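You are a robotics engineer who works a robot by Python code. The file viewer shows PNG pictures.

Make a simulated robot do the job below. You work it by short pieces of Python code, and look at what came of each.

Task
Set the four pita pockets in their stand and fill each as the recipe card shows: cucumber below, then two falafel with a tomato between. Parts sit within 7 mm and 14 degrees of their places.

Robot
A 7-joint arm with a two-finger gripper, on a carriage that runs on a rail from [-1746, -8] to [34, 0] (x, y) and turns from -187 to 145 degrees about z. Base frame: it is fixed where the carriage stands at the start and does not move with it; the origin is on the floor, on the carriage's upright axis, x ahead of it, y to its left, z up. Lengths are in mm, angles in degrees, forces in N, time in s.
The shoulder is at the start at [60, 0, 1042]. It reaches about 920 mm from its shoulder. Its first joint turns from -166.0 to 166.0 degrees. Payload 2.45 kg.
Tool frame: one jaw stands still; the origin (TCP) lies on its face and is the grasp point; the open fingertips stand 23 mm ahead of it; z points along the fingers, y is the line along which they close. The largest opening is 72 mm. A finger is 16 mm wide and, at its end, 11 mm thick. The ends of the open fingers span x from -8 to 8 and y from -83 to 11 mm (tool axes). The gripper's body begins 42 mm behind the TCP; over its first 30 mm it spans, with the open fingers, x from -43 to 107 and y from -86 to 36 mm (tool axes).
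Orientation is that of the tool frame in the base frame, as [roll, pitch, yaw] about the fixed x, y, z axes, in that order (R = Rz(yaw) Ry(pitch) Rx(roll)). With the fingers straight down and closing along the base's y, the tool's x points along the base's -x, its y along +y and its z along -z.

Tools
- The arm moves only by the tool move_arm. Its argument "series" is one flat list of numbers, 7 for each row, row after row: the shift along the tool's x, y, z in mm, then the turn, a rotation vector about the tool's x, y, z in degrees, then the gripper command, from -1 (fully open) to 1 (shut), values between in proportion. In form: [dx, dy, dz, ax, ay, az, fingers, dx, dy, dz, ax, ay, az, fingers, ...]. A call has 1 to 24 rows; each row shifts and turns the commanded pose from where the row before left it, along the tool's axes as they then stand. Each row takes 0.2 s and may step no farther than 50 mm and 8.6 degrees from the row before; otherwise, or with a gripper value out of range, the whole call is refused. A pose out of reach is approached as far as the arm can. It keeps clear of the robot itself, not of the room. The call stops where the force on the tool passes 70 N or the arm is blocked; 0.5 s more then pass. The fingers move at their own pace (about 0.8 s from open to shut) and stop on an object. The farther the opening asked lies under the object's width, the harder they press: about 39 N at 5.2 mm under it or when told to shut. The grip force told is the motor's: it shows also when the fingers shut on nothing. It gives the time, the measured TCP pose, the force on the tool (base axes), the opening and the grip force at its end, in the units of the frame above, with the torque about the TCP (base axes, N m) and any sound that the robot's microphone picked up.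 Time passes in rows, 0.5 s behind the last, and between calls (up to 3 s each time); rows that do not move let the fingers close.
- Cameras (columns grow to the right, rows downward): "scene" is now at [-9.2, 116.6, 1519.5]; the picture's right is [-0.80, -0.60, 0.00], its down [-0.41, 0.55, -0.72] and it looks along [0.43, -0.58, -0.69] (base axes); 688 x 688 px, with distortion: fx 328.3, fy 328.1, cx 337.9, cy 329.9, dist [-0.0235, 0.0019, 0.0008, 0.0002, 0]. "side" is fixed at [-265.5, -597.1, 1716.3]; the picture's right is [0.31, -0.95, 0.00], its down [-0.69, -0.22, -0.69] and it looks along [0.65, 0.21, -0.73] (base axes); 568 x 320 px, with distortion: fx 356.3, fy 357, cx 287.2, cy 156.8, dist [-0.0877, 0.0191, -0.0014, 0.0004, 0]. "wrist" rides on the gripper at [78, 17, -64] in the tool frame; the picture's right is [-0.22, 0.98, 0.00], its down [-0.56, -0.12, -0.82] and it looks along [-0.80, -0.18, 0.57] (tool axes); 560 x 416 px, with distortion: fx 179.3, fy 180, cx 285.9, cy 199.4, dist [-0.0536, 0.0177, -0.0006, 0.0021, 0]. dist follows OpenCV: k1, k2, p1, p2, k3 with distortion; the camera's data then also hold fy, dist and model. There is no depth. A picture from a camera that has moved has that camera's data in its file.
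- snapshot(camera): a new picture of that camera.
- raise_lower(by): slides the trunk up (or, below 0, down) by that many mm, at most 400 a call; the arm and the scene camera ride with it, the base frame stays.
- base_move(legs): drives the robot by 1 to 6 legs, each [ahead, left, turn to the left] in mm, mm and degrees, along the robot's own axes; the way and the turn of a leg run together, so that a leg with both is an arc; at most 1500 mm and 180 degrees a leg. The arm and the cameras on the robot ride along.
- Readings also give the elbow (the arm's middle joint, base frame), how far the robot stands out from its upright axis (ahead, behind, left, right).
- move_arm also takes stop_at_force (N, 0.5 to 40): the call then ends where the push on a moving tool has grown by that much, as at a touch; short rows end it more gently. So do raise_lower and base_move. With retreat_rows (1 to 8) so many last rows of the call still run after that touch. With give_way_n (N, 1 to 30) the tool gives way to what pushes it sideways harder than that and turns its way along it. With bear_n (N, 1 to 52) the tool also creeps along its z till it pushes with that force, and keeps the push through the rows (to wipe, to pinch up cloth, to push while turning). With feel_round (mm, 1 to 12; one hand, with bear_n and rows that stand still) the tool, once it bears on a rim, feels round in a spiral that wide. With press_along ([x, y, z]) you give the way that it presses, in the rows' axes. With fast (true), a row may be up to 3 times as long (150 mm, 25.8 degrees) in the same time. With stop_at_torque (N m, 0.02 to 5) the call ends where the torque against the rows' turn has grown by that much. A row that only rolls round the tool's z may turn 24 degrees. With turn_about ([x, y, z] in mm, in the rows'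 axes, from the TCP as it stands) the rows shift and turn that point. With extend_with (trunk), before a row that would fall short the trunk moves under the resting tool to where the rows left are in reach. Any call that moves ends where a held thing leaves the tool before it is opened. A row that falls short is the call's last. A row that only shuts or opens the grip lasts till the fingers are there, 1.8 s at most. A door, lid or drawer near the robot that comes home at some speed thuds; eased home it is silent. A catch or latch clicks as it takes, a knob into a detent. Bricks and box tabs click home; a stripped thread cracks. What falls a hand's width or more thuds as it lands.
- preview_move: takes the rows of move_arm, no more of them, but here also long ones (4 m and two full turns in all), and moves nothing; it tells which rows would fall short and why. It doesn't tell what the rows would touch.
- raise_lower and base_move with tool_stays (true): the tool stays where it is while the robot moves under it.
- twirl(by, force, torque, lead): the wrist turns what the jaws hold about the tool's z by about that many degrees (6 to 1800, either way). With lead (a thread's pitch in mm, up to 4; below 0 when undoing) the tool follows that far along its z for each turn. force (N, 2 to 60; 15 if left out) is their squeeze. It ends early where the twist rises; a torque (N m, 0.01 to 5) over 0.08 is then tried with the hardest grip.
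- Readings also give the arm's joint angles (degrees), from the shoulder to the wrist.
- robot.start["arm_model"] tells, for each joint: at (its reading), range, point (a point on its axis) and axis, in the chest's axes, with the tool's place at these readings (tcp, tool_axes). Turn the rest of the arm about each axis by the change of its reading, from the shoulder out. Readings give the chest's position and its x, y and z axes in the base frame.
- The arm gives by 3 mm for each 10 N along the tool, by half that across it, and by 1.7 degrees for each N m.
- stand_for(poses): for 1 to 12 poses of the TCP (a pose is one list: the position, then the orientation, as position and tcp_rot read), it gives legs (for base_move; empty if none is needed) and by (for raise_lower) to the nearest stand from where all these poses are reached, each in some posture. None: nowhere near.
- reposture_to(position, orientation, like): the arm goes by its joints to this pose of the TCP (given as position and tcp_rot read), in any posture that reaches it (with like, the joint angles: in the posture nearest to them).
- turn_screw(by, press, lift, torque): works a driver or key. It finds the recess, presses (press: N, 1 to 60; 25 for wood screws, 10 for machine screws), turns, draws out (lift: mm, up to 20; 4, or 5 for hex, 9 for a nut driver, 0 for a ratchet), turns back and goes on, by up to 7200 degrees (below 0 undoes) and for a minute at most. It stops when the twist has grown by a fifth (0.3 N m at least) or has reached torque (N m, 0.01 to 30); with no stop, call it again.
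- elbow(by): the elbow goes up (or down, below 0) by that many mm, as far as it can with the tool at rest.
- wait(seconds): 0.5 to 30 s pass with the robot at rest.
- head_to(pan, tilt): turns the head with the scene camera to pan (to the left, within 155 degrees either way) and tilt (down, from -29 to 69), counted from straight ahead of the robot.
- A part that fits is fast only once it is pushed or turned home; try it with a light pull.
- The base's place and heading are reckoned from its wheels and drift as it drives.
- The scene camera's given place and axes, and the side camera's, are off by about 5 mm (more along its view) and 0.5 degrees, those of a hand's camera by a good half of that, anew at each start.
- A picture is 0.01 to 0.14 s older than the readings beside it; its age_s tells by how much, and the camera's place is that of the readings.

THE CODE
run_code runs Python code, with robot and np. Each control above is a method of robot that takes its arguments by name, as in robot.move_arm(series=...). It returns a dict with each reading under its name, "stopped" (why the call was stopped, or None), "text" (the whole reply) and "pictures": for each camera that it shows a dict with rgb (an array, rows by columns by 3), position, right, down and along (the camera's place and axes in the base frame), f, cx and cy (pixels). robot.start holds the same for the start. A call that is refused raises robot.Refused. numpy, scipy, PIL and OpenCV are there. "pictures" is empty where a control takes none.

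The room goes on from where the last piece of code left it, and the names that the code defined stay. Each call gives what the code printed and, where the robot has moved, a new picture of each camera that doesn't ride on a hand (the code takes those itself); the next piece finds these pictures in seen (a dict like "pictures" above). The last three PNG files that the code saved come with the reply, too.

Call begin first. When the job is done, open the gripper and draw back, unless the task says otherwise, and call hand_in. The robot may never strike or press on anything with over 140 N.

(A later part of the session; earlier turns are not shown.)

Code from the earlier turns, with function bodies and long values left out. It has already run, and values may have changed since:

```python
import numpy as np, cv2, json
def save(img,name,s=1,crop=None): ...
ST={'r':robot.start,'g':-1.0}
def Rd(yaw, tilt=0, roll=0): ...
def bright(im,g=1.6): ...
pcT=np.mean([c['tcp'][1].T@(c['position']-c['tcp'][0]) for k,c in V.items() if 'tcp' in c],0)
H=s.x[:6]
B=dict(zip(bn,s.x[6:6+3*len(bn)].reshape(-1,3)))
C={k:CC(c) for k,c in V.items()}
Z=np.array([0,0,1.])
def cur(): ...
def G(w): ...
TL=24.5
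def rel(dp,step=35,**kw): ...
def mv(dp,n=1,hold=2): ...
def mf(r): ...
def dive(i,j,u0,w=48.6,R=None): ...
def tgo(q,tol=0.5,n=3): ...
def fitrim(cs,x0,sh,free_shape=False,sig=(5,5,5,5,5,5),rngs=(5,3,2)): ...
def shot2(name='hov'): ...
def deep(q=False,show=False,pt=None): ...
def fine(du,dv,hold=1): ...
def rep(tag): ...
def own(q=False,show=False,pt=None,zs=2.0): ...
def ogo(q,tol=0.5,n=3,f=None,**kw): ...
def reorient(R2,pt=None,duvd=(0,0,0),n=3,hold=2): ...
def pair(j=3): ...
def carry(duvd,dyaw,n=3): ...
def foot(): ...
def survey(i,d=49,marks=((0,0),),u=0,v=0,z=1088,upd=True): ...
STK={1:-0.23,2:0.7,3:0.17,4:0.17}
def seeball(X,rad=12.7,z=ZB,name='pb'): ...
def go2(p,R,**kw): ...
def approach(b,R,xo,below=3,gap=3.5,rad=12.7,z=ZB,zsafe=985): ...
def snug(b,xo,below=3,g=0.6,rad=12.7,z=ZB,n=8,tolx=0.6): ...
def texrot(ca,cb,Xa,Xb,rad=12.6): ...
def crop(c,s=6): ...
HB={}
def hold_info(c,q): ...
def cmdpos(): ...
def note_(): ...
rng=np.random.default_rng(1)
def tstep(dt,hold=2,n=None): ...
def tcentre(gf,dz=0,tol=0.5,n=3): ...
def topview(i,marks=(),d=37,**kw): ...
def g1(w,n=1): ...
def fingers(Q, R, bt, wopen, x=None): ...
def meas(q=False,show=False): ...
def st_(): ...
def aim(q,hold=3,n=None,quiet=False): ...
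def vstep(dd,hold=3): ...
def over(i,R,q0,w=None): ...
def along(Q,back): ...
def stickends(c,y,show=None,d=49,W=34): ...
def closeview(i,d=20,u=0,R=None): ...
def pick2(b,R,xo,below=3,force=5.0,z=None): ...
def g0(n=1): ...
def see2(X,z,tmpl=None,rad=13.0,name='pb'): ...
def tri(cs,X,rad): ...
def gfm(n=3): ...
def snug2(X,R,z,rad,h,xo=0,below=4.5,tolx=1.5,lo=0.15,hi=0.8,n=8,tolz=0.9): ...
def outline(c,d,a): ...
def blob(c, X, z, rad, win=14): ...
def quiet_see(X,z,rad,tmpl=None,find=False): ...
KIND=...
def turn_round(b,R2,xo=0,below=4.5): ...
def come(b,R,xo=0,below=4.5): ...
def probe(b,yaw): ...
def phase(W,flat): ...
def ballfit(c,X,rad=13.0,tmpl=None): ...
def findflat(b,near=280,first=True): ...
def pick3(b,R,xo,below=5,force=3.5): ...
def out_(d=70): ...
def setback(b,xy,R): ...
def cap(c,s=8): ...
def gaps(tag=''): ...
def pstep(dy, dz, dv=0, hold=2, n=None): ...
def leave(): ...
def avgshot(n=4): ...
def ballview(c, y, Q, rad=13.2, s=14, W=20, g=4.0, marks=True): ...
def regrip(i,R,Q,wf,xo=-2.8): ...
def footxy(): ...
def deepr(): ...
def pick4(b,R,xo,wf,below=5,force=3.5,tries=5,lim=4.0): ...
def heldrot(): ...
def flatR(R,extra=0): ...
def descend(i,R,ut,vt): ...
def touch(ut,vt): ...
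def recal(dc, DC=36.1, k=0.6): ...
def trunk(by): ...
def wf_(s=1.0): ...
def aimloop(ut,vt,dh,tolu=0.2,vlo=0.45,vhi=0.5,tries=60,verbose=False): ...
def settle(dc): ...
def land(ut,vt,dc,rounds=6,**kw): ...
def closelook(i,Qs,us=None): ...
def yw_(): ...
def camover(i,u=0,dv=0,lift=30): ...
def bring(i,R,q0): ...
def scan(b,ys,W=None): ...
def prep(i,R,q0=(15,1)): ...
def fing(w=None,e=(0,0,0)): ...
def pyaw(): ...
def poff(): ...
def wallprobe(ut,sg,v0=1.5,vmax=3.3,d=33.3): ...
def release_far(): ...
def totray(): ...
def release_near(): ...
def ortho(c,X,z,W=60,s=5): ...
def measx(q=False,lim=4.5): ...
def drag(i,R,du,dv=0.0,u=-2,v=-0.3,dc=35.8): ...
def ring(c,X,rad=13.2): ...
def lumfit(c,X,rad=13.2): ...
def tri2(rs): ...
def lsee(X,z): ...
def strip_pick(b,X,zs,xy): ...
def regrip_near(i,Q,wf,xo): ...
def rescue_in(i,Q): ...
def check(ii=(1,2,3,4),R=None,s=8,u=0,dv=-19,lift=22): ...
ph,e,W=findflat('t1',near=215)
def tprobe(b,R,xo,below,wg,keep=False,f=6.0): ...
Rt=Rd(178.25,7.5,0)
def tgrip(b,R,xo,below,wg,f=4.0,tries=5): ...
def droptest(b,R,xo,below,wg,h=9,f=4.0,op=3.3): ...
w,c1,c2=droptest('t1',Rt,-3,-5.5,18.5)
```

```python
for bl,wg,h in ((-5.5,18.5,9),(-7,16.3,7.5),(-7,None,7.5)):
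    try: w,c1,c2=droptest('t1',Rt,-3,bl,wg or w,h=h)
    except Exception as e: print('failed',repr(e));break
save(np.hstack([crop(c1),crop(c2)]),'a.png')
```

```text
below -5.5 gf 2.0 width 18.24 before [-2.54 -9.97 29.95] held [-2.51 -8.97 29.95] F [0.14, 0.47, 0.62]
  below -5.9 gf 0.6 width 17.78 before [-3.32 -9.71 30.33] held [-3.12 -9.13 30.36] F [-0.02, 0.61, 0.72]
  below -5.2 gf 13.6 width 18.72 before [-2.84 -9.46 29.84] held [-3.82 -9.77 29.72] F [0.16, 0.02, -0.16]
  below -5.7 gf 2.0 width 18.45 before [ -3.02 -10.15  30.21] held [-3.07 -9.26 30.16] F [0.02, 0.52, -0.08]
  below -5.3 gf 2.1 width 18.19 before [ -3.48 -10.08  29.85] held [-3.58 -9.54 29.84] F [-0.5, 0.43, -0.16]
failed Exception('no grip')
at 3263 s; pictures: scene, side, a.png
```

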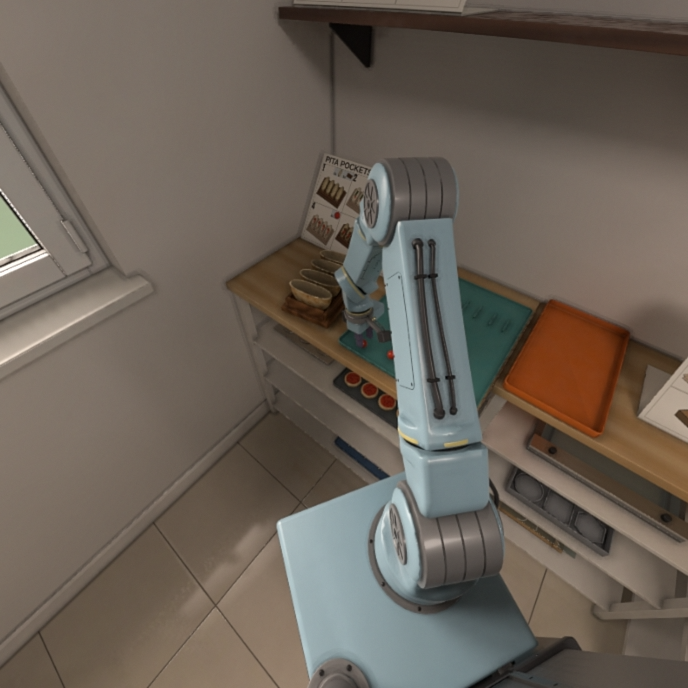

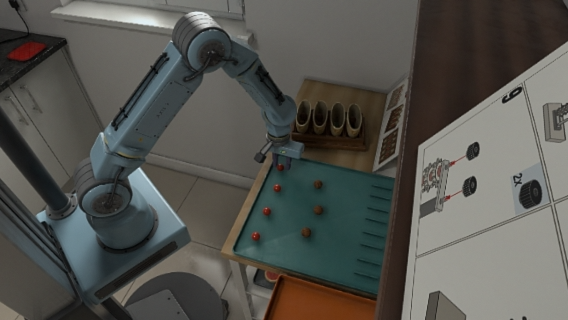

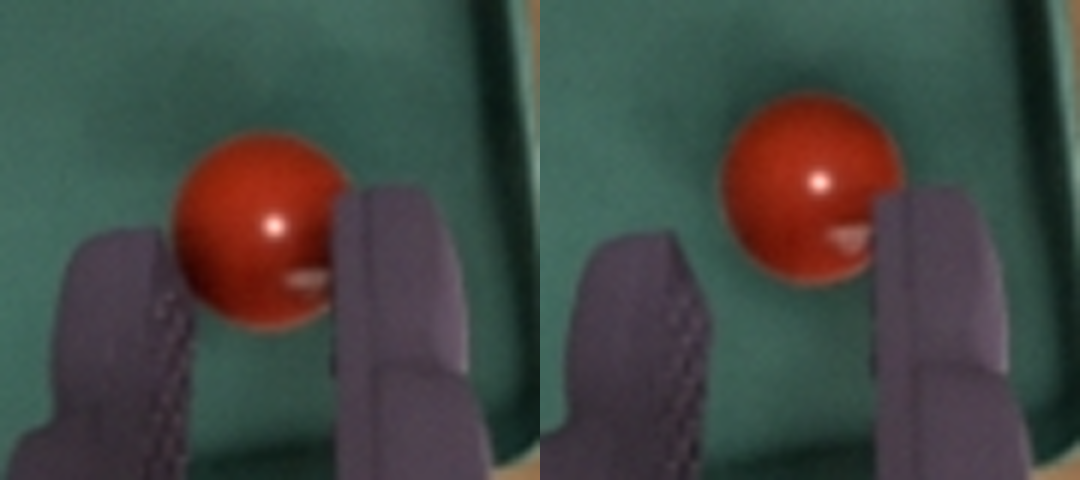

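```python
def tgrip(b,R,xo,below,wg,f=5.0,tries=6):
    for k in range(tries):
        w,gf,c=tprobe(b,R,xo,below,wg,keep=True,f=f)
        if 2.6<gf<9:return w,gf,c
        wg=w if gf>1 else wg-0.6;ST['g']=G(30);g0(3)
    raise Exception('no grip')
for bl,wg,h in ((-5.5,18.3,9),(-7,16.0,7.5),(-7,None,7.5)):
    try: w,c1,c2=droptest('t1',Rt,-3,bl,wg or w,h=h,f=5.0)
    except Exception as e: print('failed',repr(e));break
save(np.hstack([crop(c1),crop(c2)]),'a.png')
```

```text
below -5.6 gf 2.2 width 17.93 before [ -2.39 -10.16  30.1 ] held [-2.52 -9.31 30.08] F [-0.05, -0.39, 0.13]
  below -5.5 gf 1.7 width 17.49 before [-3.11 -9.73 30.02] held [-3.15 -8.88 30.02] F [-0.03, 0.02, 0.38]
  below -5.5 gf 8.2 width 17.92 before [-2.44 -9.73 30.07] held [-2.8  -8.94 30.02] F [-0.22, -0.06, -0.18]
  lifted gf 8.3 [-2.73 -8.93 30.02]
  DROP moved (tool x,y) [-0.25  0.04]
  below -6.7 gf 9.8 width 16.64 before [-3.15 -8.7  31.21] held [-3.37 -8.21 31.18] F [-0.09, 0.18, -0.19]
  below -7.3 gf 0.0 width 15.98 before [-2.41 -8.88 31.74] held [-2.3  -7.94 31.76] F [0.09, 0.28, 0.52]
  below -6.7 gf 0.5 width 15.44 before [-3.55 -9.13 31.18] held [-3.32 -7.66 31.21] F [-0.12, -0.46, 1.39]
  below -6.9 gf 0.1 width 14.78 before [-3.47 -8.85 31.38] held [-3.06 -7.03 31.44] F [0.24, 0.13, 1.14]
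  below -7.1 gf 0.1 width 14.18 before [-3.13 -7.83 31.6 ] held [-3.03 -7.15 31.61] F [0.08, -0.16, 0.9]
failed AssertionError('no outline')
at 3333 s; pictures: scene, side, a.png
```

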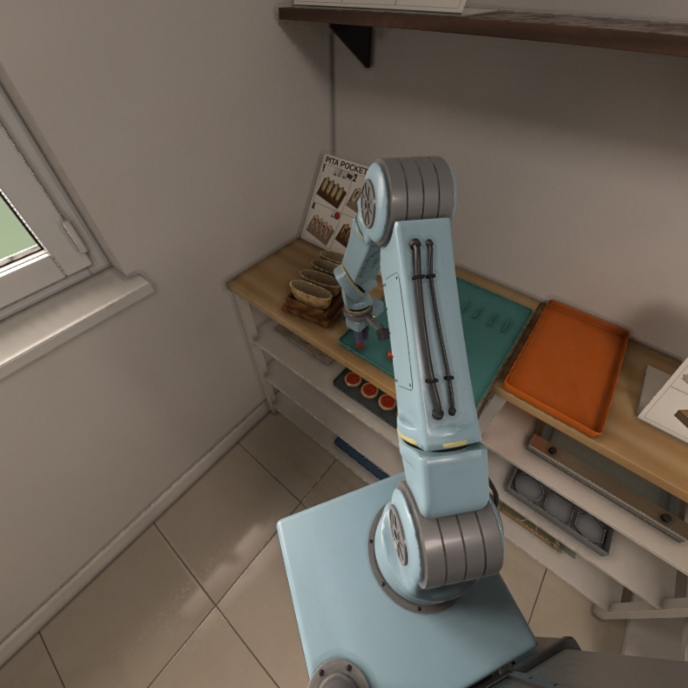

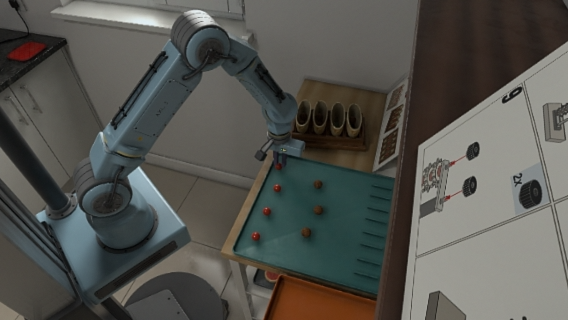

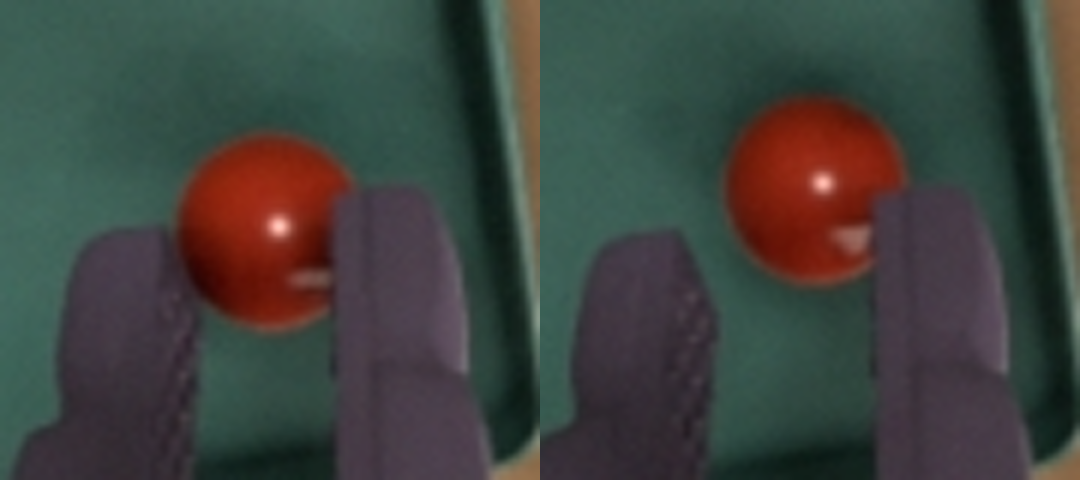

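```python
ST['g']=G(30);g0(3);rel(30*Z,q=True);c=shot2();save(bright(c['rgb'],1.3),'w.png',1.5)
c=quiet_see(B['t1'],875.0,11.55,find=True);print(B['t1'],c['Y']);B['t1']=c['Y']
```

```text
[ 430.96 -346.7   875.  ] [ 434.22 -340.59  875.  ]
at 3334 s; pictures: scene, side, w.png
```

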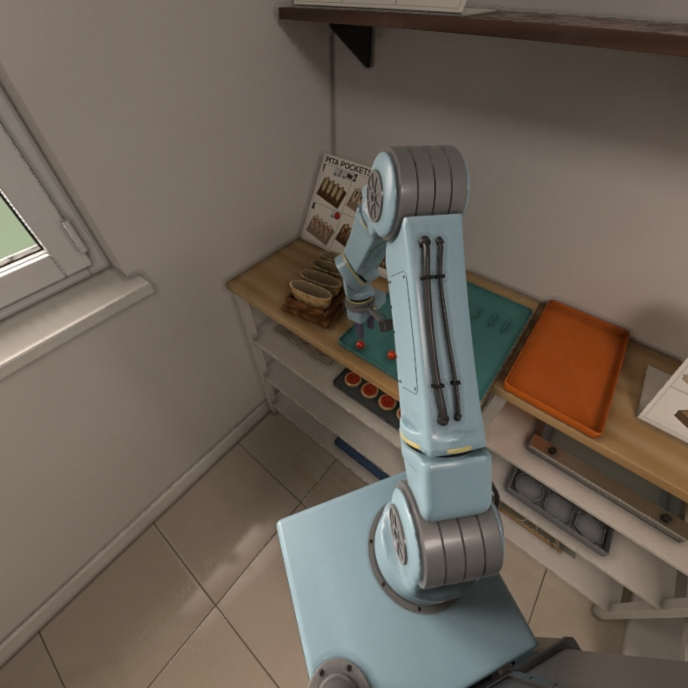

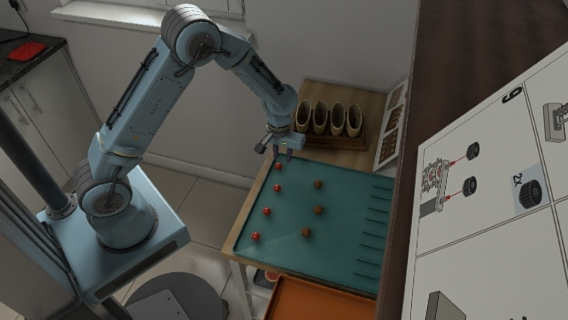

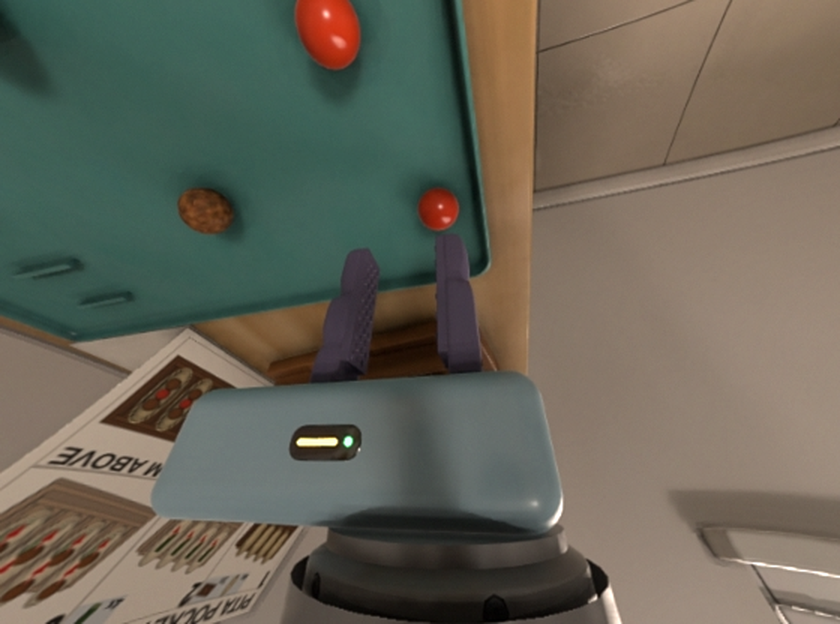

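```python
trunk(10);go2([425,-380,980],Rd(225));come('t1',Rd(270));pick4('t1',Rd(270),0,21.0,force=5,tries=5);rel(10*Z,step=5,q=True);rel(50*Z,q=True)
setback('t1',(405,-410),Rd(225))
W=scan('t1',(225,215,205,195,185));ph,e=phase(W,20.5);print(ph,e)
```

```text
gf 13.7 width 22.16 before [  0.27 -11.9   19.82] [0. 0. 0.] held [  0.3  -11.23  19.82] [0. 0. 0.]
gf 5.2 width 22.19 before [ -0.17 -12.39  19.49] [0. 0. 0.] held [ -0.55 -11.74  19.49] [0. 0. 0.]
bt [ -0.55 -11.83  19.49]
set down [  0.4 -11.1  18.4] [ 404.4 -410.   875. ] 
  yaw 225 width 22.26 before [  0.1 -11.8  20.2] after [  0.1 -11.9  20.2]
  yaw 215 width 22.23 before [  0.2 -11.9  19.8] after [  0.  -11.7  19.8]
  yaw 205 width 21.21 before [  1.  -12.3  20. ] after [  1.5 -10.5  20. ]
  yaw 195 width 21.24 before [ -0.9 -11.6  20. ] after [ -0.8 -11.   20. ]
  yaw 185 width 21.67 before [  1.3 -12.   19.9] after [  1.2 -11.3  19.9]
19.25 0.18138772797564914
at 3408 s; pictures: scene, side
```

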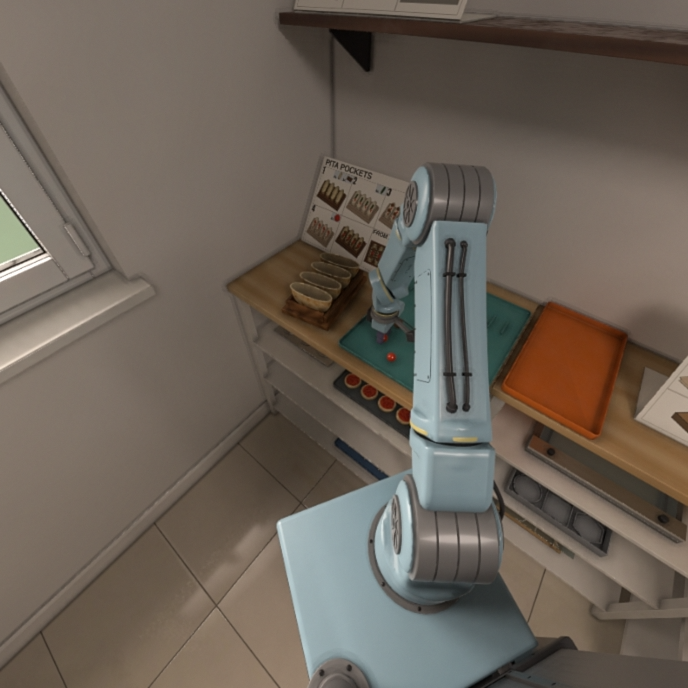

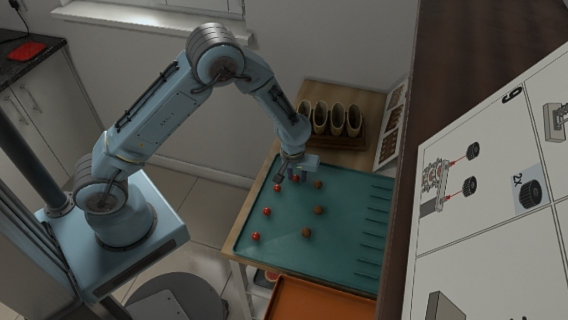

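```python
rel(50*Z,q=True);come('f1',Rd(207.5));pick4('f1',Rd(207.5),0,23.9,force=5,lim=3);rel(10*Z,step=5,q=True);rel(40*Z,q=True)
R=flatR(Rd(109.5));ex=Rd(109.5)[:,0];T=B['t1'].copy();Xf=np.array([T[0],T[1],876.3])-28*ex;t=Xf-R@HB['bt']
go2([360,-470,960],Rd(160));go2(t+50*Z,R);go2(t+8*Z,R);go2(t+0.7*Z,R,step=3)
def see_t():
    c=quiet_see(B['t1'],875.0,11.55);B['t1']=c['Y'];return c
c=see_t();print(c['q']-HB['bt']);e=c['q']-HB['bt'];go2(cur()[0]+R@[0,e[1],0],R,step=1.5)
for k in range(9):
    c=see_t();e=c['q']-HB['bt'];print(e.round(2),(c['Y']-T).round(2),mf(ST['r']))
    if (c['Y']-T)@ex>2.0 or (k>2 and abs(e[0]-e0)<0.15 and (c['Y']-T)@ex>1.2):break
    e0=e[0];mv(R@[1.2,0.4*e[1],0],1,hold=2)
save(bright(c['rgb'],1.4)[60:230,190:370],'a.png',4)
```

```text
gf 1.3 width 23.40 before [ -0.52 -12.85  19.55] [-0.3  0.1 -1.2] held [ -1.02 -12.29  19.55] [-1.  -0.5 -1.1]
gf 8.1 width 23.82 before [  0.45 -12.67  19.54] [ 0.5 -0.5  0.3] held [  0.28 -12.04  19.54] [-1.4 -0.1 -0.7]
gf 1.2 width 23.31 before [ -0.34 -13.33  19.36] [-0.1  0.5 -0. ] held [ -0.59 -12.29  19.36] [-0.9 -0.4 -0.7]
gf 8.0 width 23.71 before [  0.52 -12.93  19.29] [ 0.3 -0.7 -0.4] held [  0.54 -12.36  19.28] [-1.9  0.3  0.1]
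gf 4.6 width 23.66 before [  0.11 -12.71  19.33] [-0.7 -0.4 -1.4] held [ -0.66 -12.48  19.32] [-0.4 -0.2  0.1]
bt [ -0.66 -12.57  19.32]
[29.62  1.38  1.51]
[29.82 -0.95  1.63] [-0.53  1.7   0.  ] None
[27.96 -1.64  1.62] [-1.32  0.7   0.  ] [-0.05, -0.14, 0.75]
[26.38 -1.04  1.62] [-1.23  0.33  0.  ] [-0.12, 0.18, 0.22]
[25.69  0.26  1.63] [-0.57  1.11  0.  ] [0.08, 0.25, 0.42]
[25.51  0.97  1.59] [-0.13  2.34  0.  ] [0.29, -0.29, -0.14]
at 3458 s; pictures: scene, side, a.png
```

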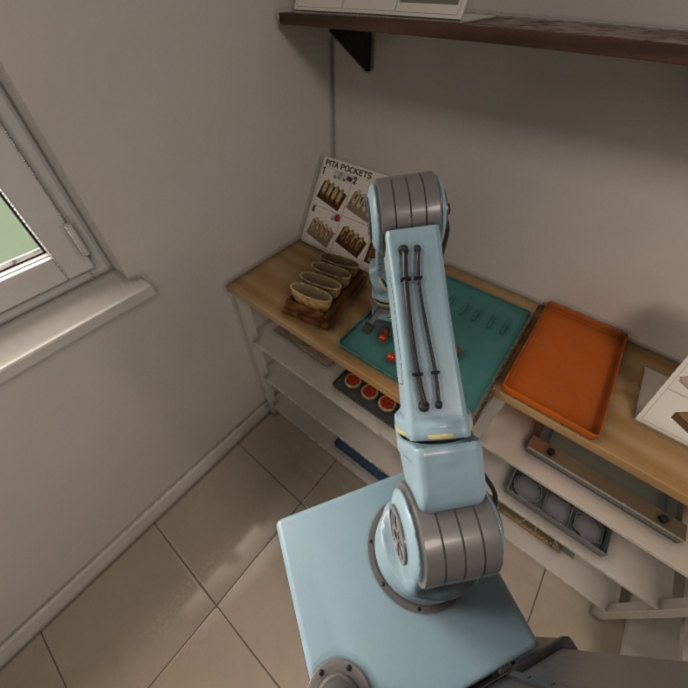

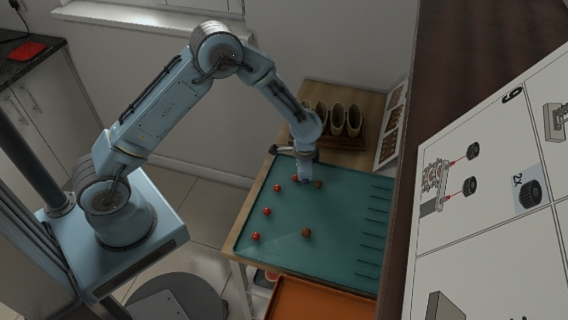

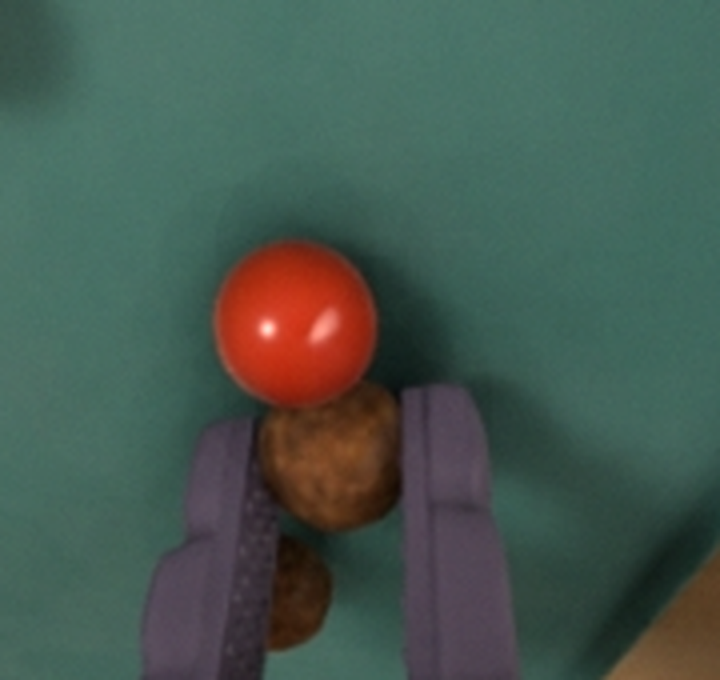

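```python
es=[]
for k in range(8):
    mv(R@[1.2,0.4*e[1],0],1,hold=2);c=see_t();e=c['q']-HB['bt'];print(e.round(2),(c['Y']-T).round(2),mf(ST['r']),ST['r']['position']);es.append(e[0])
    if k>=3 and abs(es[-1]-es[-3])<0.35:break
```

```text
[23.41 -0.02  1.62] [-0.4   1.29  0.  ] [-0.09, 0.45, 0.1] [423.8, -425.1, 894.5]
[23.52  0.58  1.61] [-0.31  2.7   0.  ] [-0.09, -0.04, -0.2] [422.8, -423.1, 895.9]
[24.27  0.28  1.6 ] [-1.01  4.53  0.  ] [-0.16, -0.22, 0.32] [421.5, -421.4, 896.4]
[23.44 -0.21  1.62] [-1.5   4.75  0.  ] [-0.03, -0.28, -0.48] [422.0, -419.4, 896.5]
at 3461 s; pictures: scene, side
```

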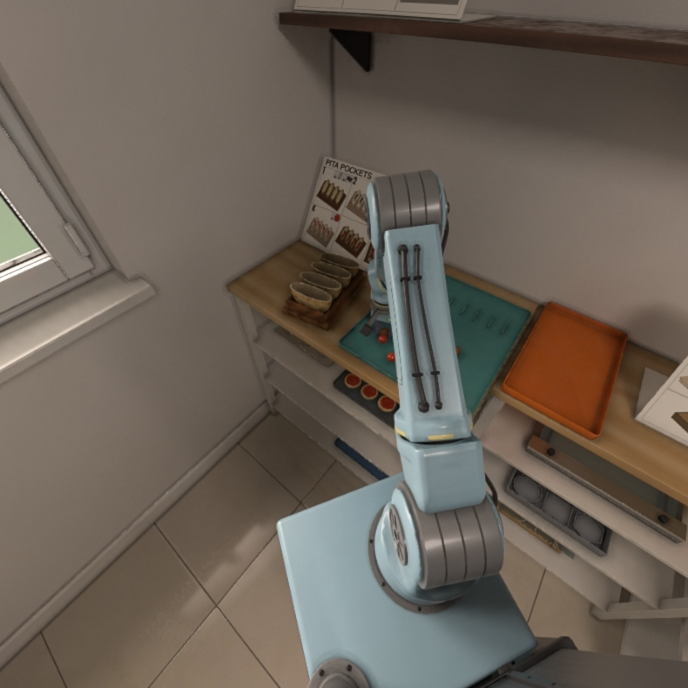

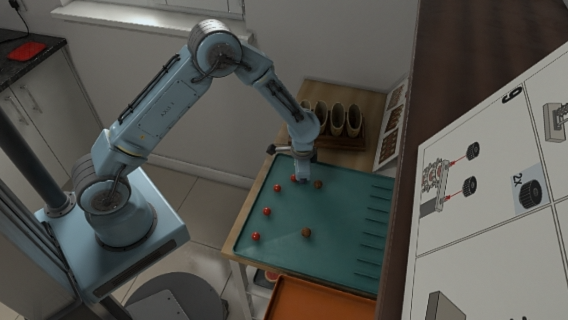

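```python
for k in range(4):
    trunk(-1.0);wf_(0.8);c=see_t();e=c['q']-HB['bt'];print(mf(ST['r']),e.round(2))
    if mf(ST['r'])[2]>0.5:break
ST['g']=G(30);g0(3);tstep([0,2,0]);rel(15*Z,step=5,q=True);rel(40*Z,q=True)
Tm=B['t1'].copy();Fm=np.array([Tm[0],Tm[1],876.3])-23*ex;mid=(Tm+Fm)/2
def pair(zc,yaw):
    Rv=Rd(yaw,22);go2(np.array([mid[0],mid[1],zc])-Rv@(pcT+H[:3]),Rv,w=60);c=avgshot(3);out=[]
    for X,z,rad in ((Fm,876.3,13.2),(Tm,875.0,11.55)):
        for it in range(2):
            o,d,r,r0,n,e=ballfit(c,X,rad);X=o+d*(z-o[2])/d[2]
        out.append(X);print('   ',X.round(2),round(r0,2),n,round(e,2))
    dd=out[1]-out[0];print('distance',np.linalg.norm(dd[:2]).round(2),'along',(dd@ex).round(2));return c,out
c,out=pair(1015,109.5);save(ortho(c,mid,875.6,W=32,s=14),'a.png');c,out=pair(1015,199.5);B['f1'],B['t1']=out
```

```text
[0.09, 0.06, 0.25] [23.6  -0.1   0.62]
[0.21, 0.37, 2.25] [24.3   0.21 -0.38]
    [ 410.75 -424.24  876.3 ] 13.24 59 0.21
    [ 402.89 -402.91  875.  ] 11.43 58 0.06
distance 22.73 along 22.73
    [ 410.62 -424.09  876.3 ] 13.19 60 0.21
    [ 402.79 -402.73  875.  ] 11.42 58 0.05
distance 22.75 along 22.74
at 3472 s; pictures: scene, side, a.png
```

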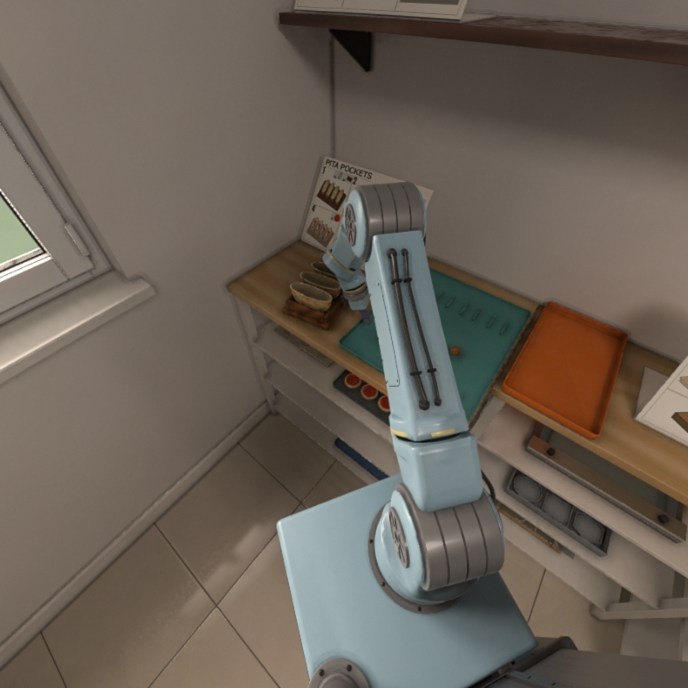

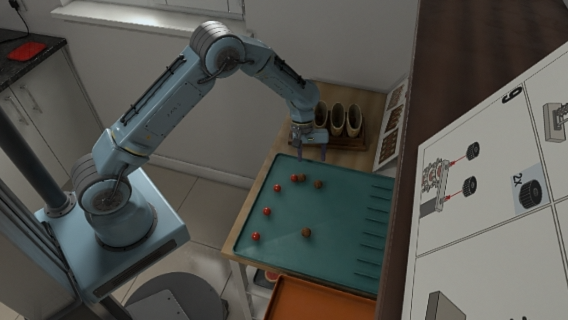

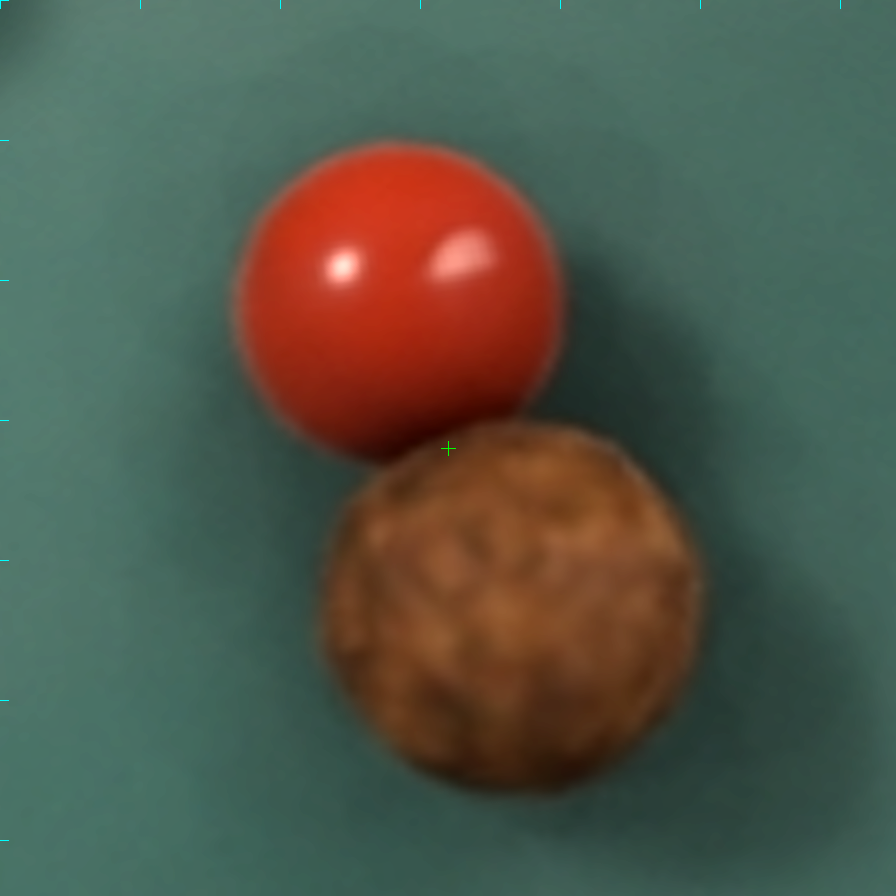

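```python
go2(cur()[0]+[0,0,20],Rd(150),w=30)
K=KIND['t'];R=Rd(109.5);X=B['t1'];bt=np.array([1.0,-15,TL-3.0]);go2(X-R@bt+[0,0,50],R);go2(X-R@bt+[0,0,14],R);c=quiet_see(X,875.0,11.55);X=c['Y'];go2(X-R@bt,R,step=5);B['t1']=X
c=snug2(X,R,875.0,11.55,11.2,xo=1.5,below=3.0,tolx=1.0);ST['g']=G(20.0);g0(4);gf=gfm(3);print(gf,c['q']);HB.update(bt=np.array([c['q'][0],-11,c['q'][2]]),b='t1')
mv(R@[1.5,0,-1.5]);rel(12*Z,step=4,q=True);rel(45*Z,q=True);setback('t1',(300,-420),Rd(200));rel(50*Z,q=True)
ph,e,W=findflat('f2',near=215);print(ph,e,W)
```

```text
9.633333333333333 [  0.78 -11.74  21.15]
Traceback (most recent call last):
  File "code281", line 5, in <module>
    mv(R@[1.5,0,-1.5]);rel(12*Z,step=4,q=True);rel(45*Z,q=True);setback('t1',(300,-420),Rd(200));rel(50*Z,q=True)
                                                                ~~~~~~~^^^^^^^^^^^^^^^^^^^^^^^^^
  File "code165", line 9, in setback
    ca=quiet_see(X,K['z'],K['rad'],find=True);ST['g']=G(K['wo']);g0(3);tstep([0,3,0]);cb=quiet_see(ca['Y'],K['z'],K['rad']);B[b]=cb['Y']
  File "code161", line 33, in quiet_see
    assert n>22 and e<0.5 and (tmpl is not None or abs(r0-rad)<0.7),(n,e,r0);return c
           ^^^^^^^^^^^^^^^^^^^^^^^^^^^^^^^^^^^^^^^^^^^^^^^^^^^^^^^^
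AssertionError: (np.int64(40), np.float64(0.0830533777821882), np.float64(10.73092795822127))
at 3501 s; pictures: scene, side
```

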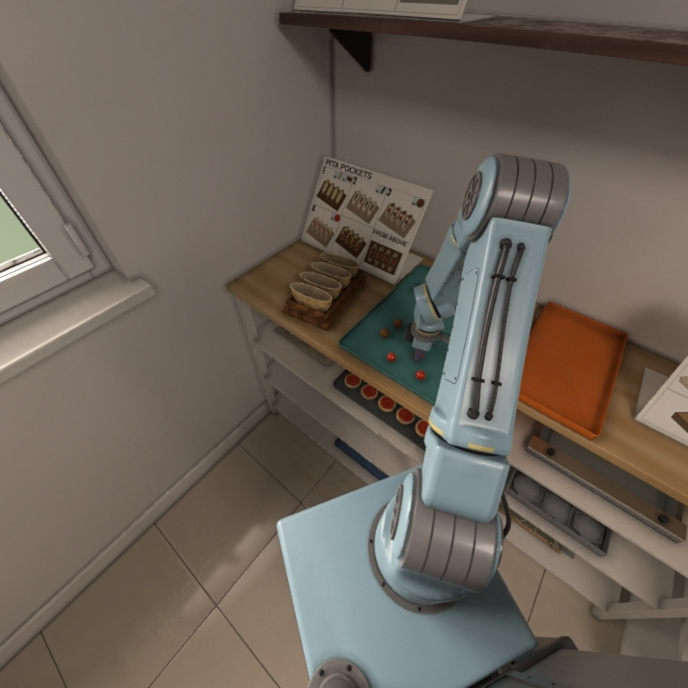

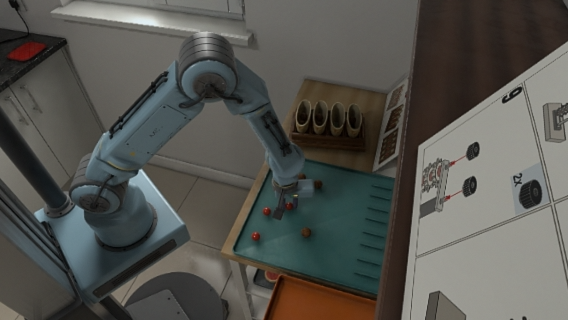

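```python
wf_(1.0);print(mf(ST['r']),ST['r']['position'],cur()[0],ST['r']['width'],ST['r']['grasp_force']);c=shot2();save(crop(c),'a.png')
```

```text
[-0.1, 0.15, 2.52] [297.8, -408.5, 895.5] [ 296.91 -409.46  891.8 ] 21.2 10.2
at 3502 s; pictures: scene, side, a.png
```

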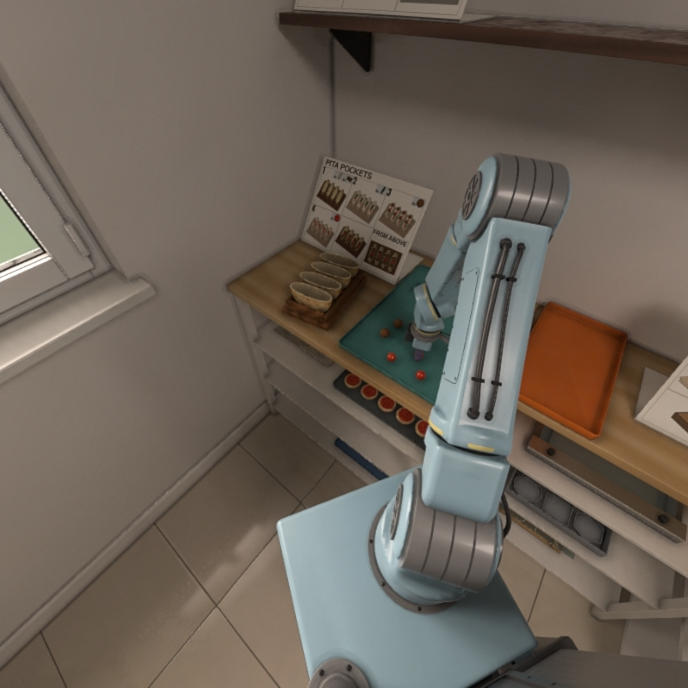

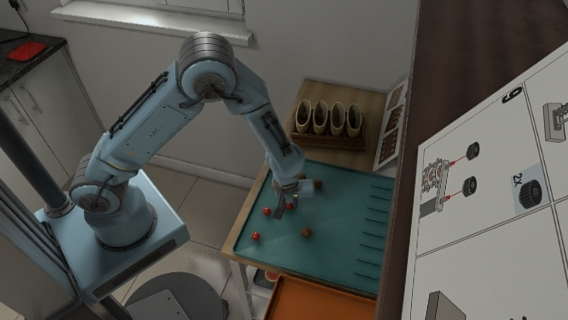

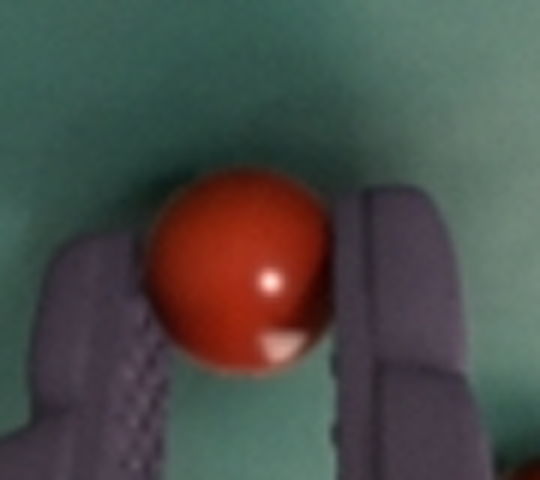

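```python
ST['g']=G(30);g0(3);ST['p']=np.array(ST['r']['position'],float);ST['P']=1.0;tstep([0,3,0]);rel(40*Z,q=True)
c=quiet_see([300,-420,875],875.0,11.55,find=True);B['t1']=c['Y'];print(c['Y']);rel(20*Z,q=True)
ph,e,W=findflat('f2',near=215);print(ph,e,W)
```

```text
[ 299.16 -418.92  875.  ]
  yaw 185 width 24.94 before [ -1.  -13.2  20.1] after [ -0.5 -13.1  20.1]
  yaw 200 width 23.82 before [  0.4 -13.8  20.1] after [ -0.8 -12.4  20.1]
  yaw 215 width 24.93 before [  0.2 -13.7  19.3] after [  0.  -13.3  19.3]
  yaw 201.8 width 24.02 before [  0.  -13.2  20.2] after [ -0.1 -12.4  20.2]
f2 flats at 21.75 0.24 -> 18.25 0.21
18.25 0.21017444450465197 {185: np.float64(24.936666666666667), 200: np.float64(23.823333333333334), 215: np.float64(24.926666666666666), np.float64(201.76): np.float64(24.016666666666666)}
at 3536 s; pictures: scene, side
```

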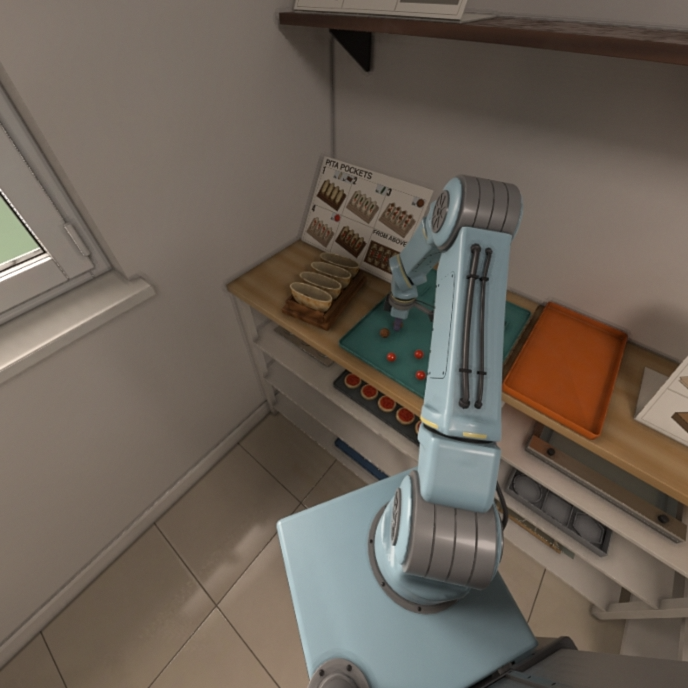

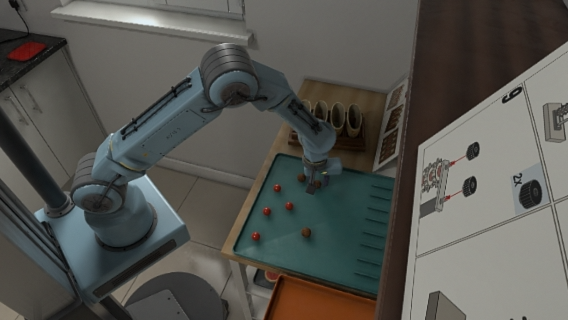

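```python
pick4('f2',Rd(198.5),0,23.9,force=4.5,lim=3,tries=7);trunk(3)
R=flatR(Rd(199.5));Xt=B['f1']-44.9*ex;go2(Xt+[0,0,3]-R@HB['bt'],R,step=5)
def relpair():
    wf_(0.5);z=ST['r']['position'][2];c=quiet_see(B['f1'],876.3,13.2);B['f1']=c['Y'];return c['q']-HB['hq'],c
for k in range(14):
    e,c=relpair();print(e.round(2),c['n'])
    if abs(e[1]-44.9)<0.2 and abs(e[0])<1.0:break
    mv(R@[0.8*e[0]+rng.normal(0,.15),0.8*(e[1]-44.9)+rng.normal(0,.15),0],1,hold=2)
for k in range(6):
    trunk(-1.0);wf_(0.8)
    if mf(ST['r'])[2]>0.5:break
print(k,relpair()[0]);ST['g']=G(30);g0(3);tstep([0,2,0]);rel(15*Z,step=5,q=True);rel(40*Z,q=True)
def topfit(items,zc=1015,yaw=199.5):
    mid=np.mean([B[b] for b in items],0);Rv=Rd(yaw,22);go2(np.array([mid[0],mid[1],zc])-Rv@(pcT+H[:3]),Rv);ST['P']=max(ST['P'],0.5);go2(cur()[0],Rv);c=avgshot(3)
    for b in items:
        K=KIND[b[0]];X=B[b]
        for it in range(3): o,d,r,r0,n,e=ballfit(c,X,K['rad']);X=o+d*(K['z']-o[2])/d[2]
        B[b]=X;print('   ',b,X.round(2),round(r0,2),n,round(e,2))
    return c,mid
B['f2']=Xt;c,mid=topfit(['f1','f2']);print('spacing',(B['f1']-B['f2'])@ex,'across',np.cross(ex,B['f1']-B['f2'])[2]);C['T0']=c;T0={b:B[b].copy() for b in ('f1','f2')};save(ortho(c,mid,876,W=45,s=10),'a.png')
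```

```text
gf 3.8 width 23.81 before [  0.08 -12.83  19.66] [-0.3 -0.2 -1.4] held [ -0.12 -11.98  19.66] [-1.5 -1.   0.4]
bt [ -0.12 -12.45  19.66]
[-0.25 44.8   1.6 ] 72
2 [ 0.06 44.62 -1.4 ]
    f1 [ 411.85 -423.85  876.3 ] 13.3 72 0.2
    f2 [ 426.45 -466.58  876.3 ] 13.17 72 0.25
spacing 45.14366502342494 across -0.5056109852227557
at 3555 s; pictures: scene, side, a.png
```

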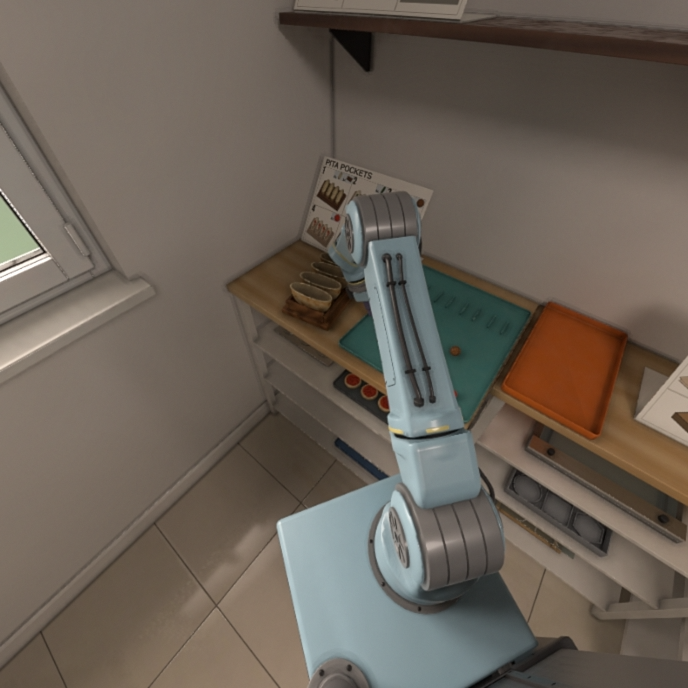

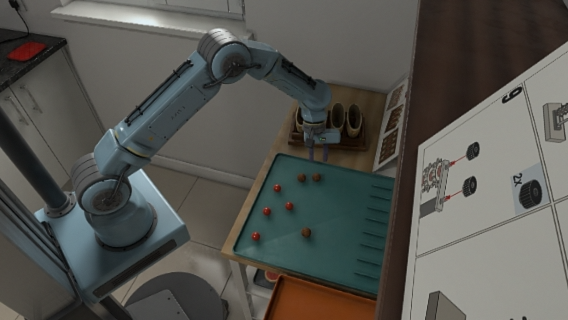

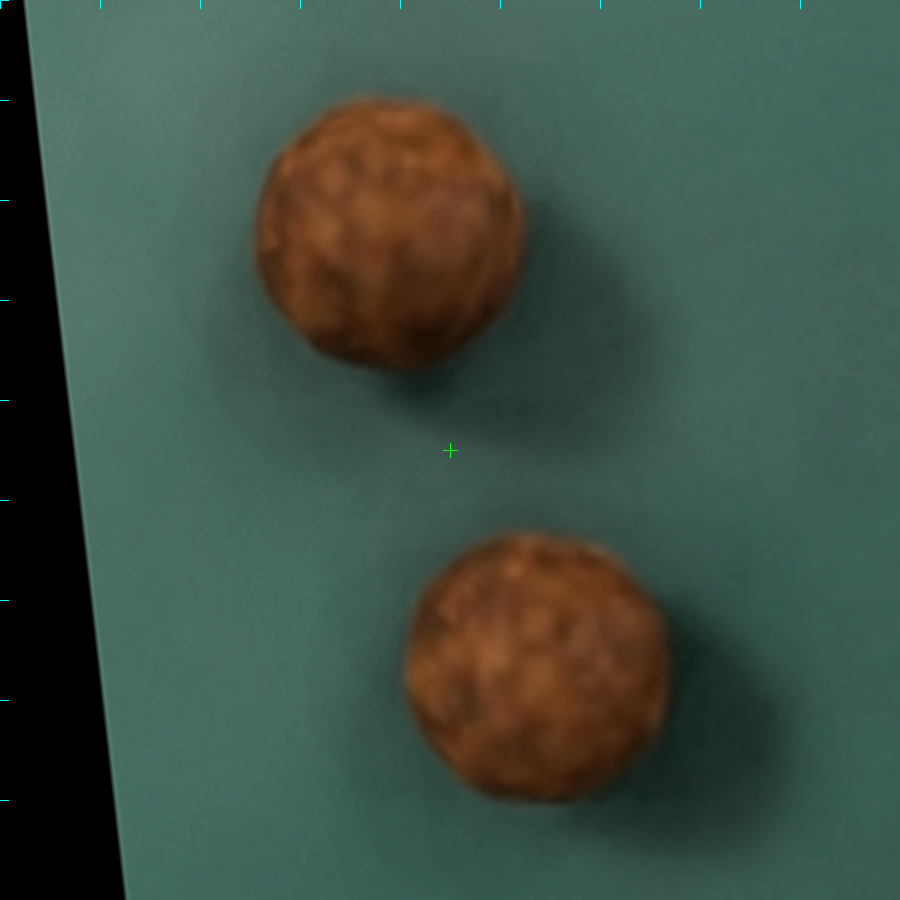

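```python
rel(10*Z,q=True);ph,e,W=findflat('t2',near=215);yf=ph+45*np.round((200-ph)/45);print(yf,e)
w,gf,c=tgrip('t2',Rd(yf),0,-5.0,17.7);HB.update(bt=c['q'].copy(),hq=c['q'].copy(),w=w,b='t2',c=c)
def tsize(c,X):
    # the tomato's place in the hand from its apparent size alone
    o,d,r,r0,n,e=ballfit(c,X,11.43);L=np.linalg.norm(X-o)*11.43/r0;p,R=c['tcp'];return R.T@(o+d*L-p),r0,n
print(tsize(c,c['Y']))
```

```text
yaw 185 width 21.70 before [ -0.7 -12.4  20.4] after [ -0.7 -11.6  20.4]
  yaw 200 width 20.54 before [ -1.1 -12.1  19.9] after [ -1.3 -10.7  19.8]
  yaw 215 width 21.71 before [ -0.1 -12.2  19.9] after [ -0.3 -11.5  19.9]
  yaw 199.8 width 20.52 before [ -1.  -11.8  19.7] after [ -1.2 -10.4  19.7]
t2 flats at 19.75 0.24 -> 19.75 0.21
199.75 0.20942107836958135
  below -5.3 gf 0.4 width 17.09 before [ 0.56 -9.78 29.82] held [ 0.71 -8.04 29.82] F [0.12, 0.03, 0.83]
  below -5.0 gf 8.2 width 17.52 before [-0.29 -9.41 29.51] held [-0.65 -8.59 29.52] F [0.04, 0.37, 0.39]
(array([-1.54, -8.83, 30.48]), np.float64(11.314753740115577), np.int64(46))
at 3597 s; pictures: scene, side
```

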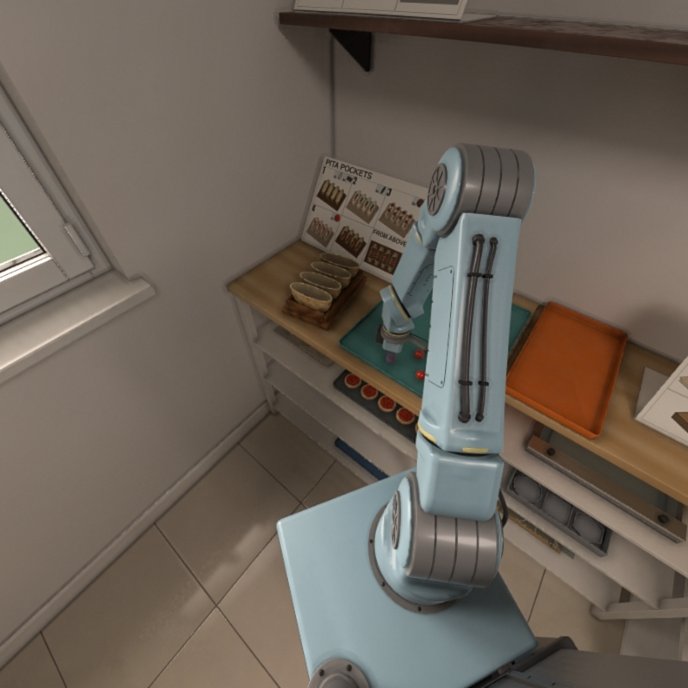

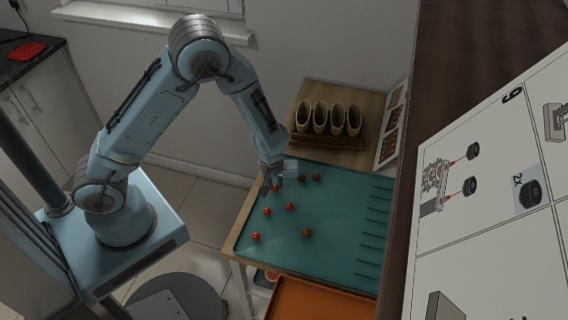

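```python
HB['bt']=np.array([-1.0,-8.8,29.9]);rel(10*Z,step=4,q=True);rel(30*Z,q=True);R=Rd(199.5);mid=(B['f1']+B['f2'])/2;mid[2]=875
go2(mid+[0,0,45]-R@HB['bt'],R);go2(mid+[0,0,20]-R@HB['bt'],R,step=8)
def gapsee():
    c=shot2('pb');p,R1=c['tcp'];qs=[];ns=[];o=np.array(c['position'])
    for b in ('f1','f2'):
        X=B[b]
        for it in range(2):o,d,r,r0,n,e=ballfit(c,X,13.2);X=o+d*(876.3-o[2])/d[2]
        qs.append(X);ns.append(n)
    s=45.14/np.linalg.norm(qs[0]-qs[1]);qs=[R1.T@(o+(X-o)*s-p) for X in qs];e=(qs[0]+qs[1])/2-HB['bt'];print(e.round(2),round(s,4),ns);return e,c
for k in range(14):
    e,c=gapsee()
    if abs(e[1])<0.15 and abs(e[0])<0.9:break
    mv(R@[0.8*e[0]+rng.normal(0,.15),0.8*e[1]+rng.normal(0,.15),0],1,hold=2)
save(bright(c['rgb'],1.4)[70:220,200:370],'a.png',5)
```

```text
[ 1.07  0.06 17.05] 0.9877 [np.int64(56), np.int64(48)]
[ 0.08  0.66 18.02] 0.9962 [np.int64(57), np.int64(48)]
[-0.25 -0.42 17.97] 0.9958 [np.int64(56), np.int64(48)]
[-0.11 -0.26 17.9 ] 0.9952 [np.int64(56), np.int64(48)]
[-0.51 -0.44 18.43] 0.9998 [np.int64(56), np.int64(48)]
[ 1.05  0.32 19.1 ] 1.0057 [np.int64(58), np.int64(49)]
[ 0.43 -0.08 18.77] 1.0028 [np.int64(56), np.int64(48)]
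at 3605 s; pictures: scene, side, a.png
```

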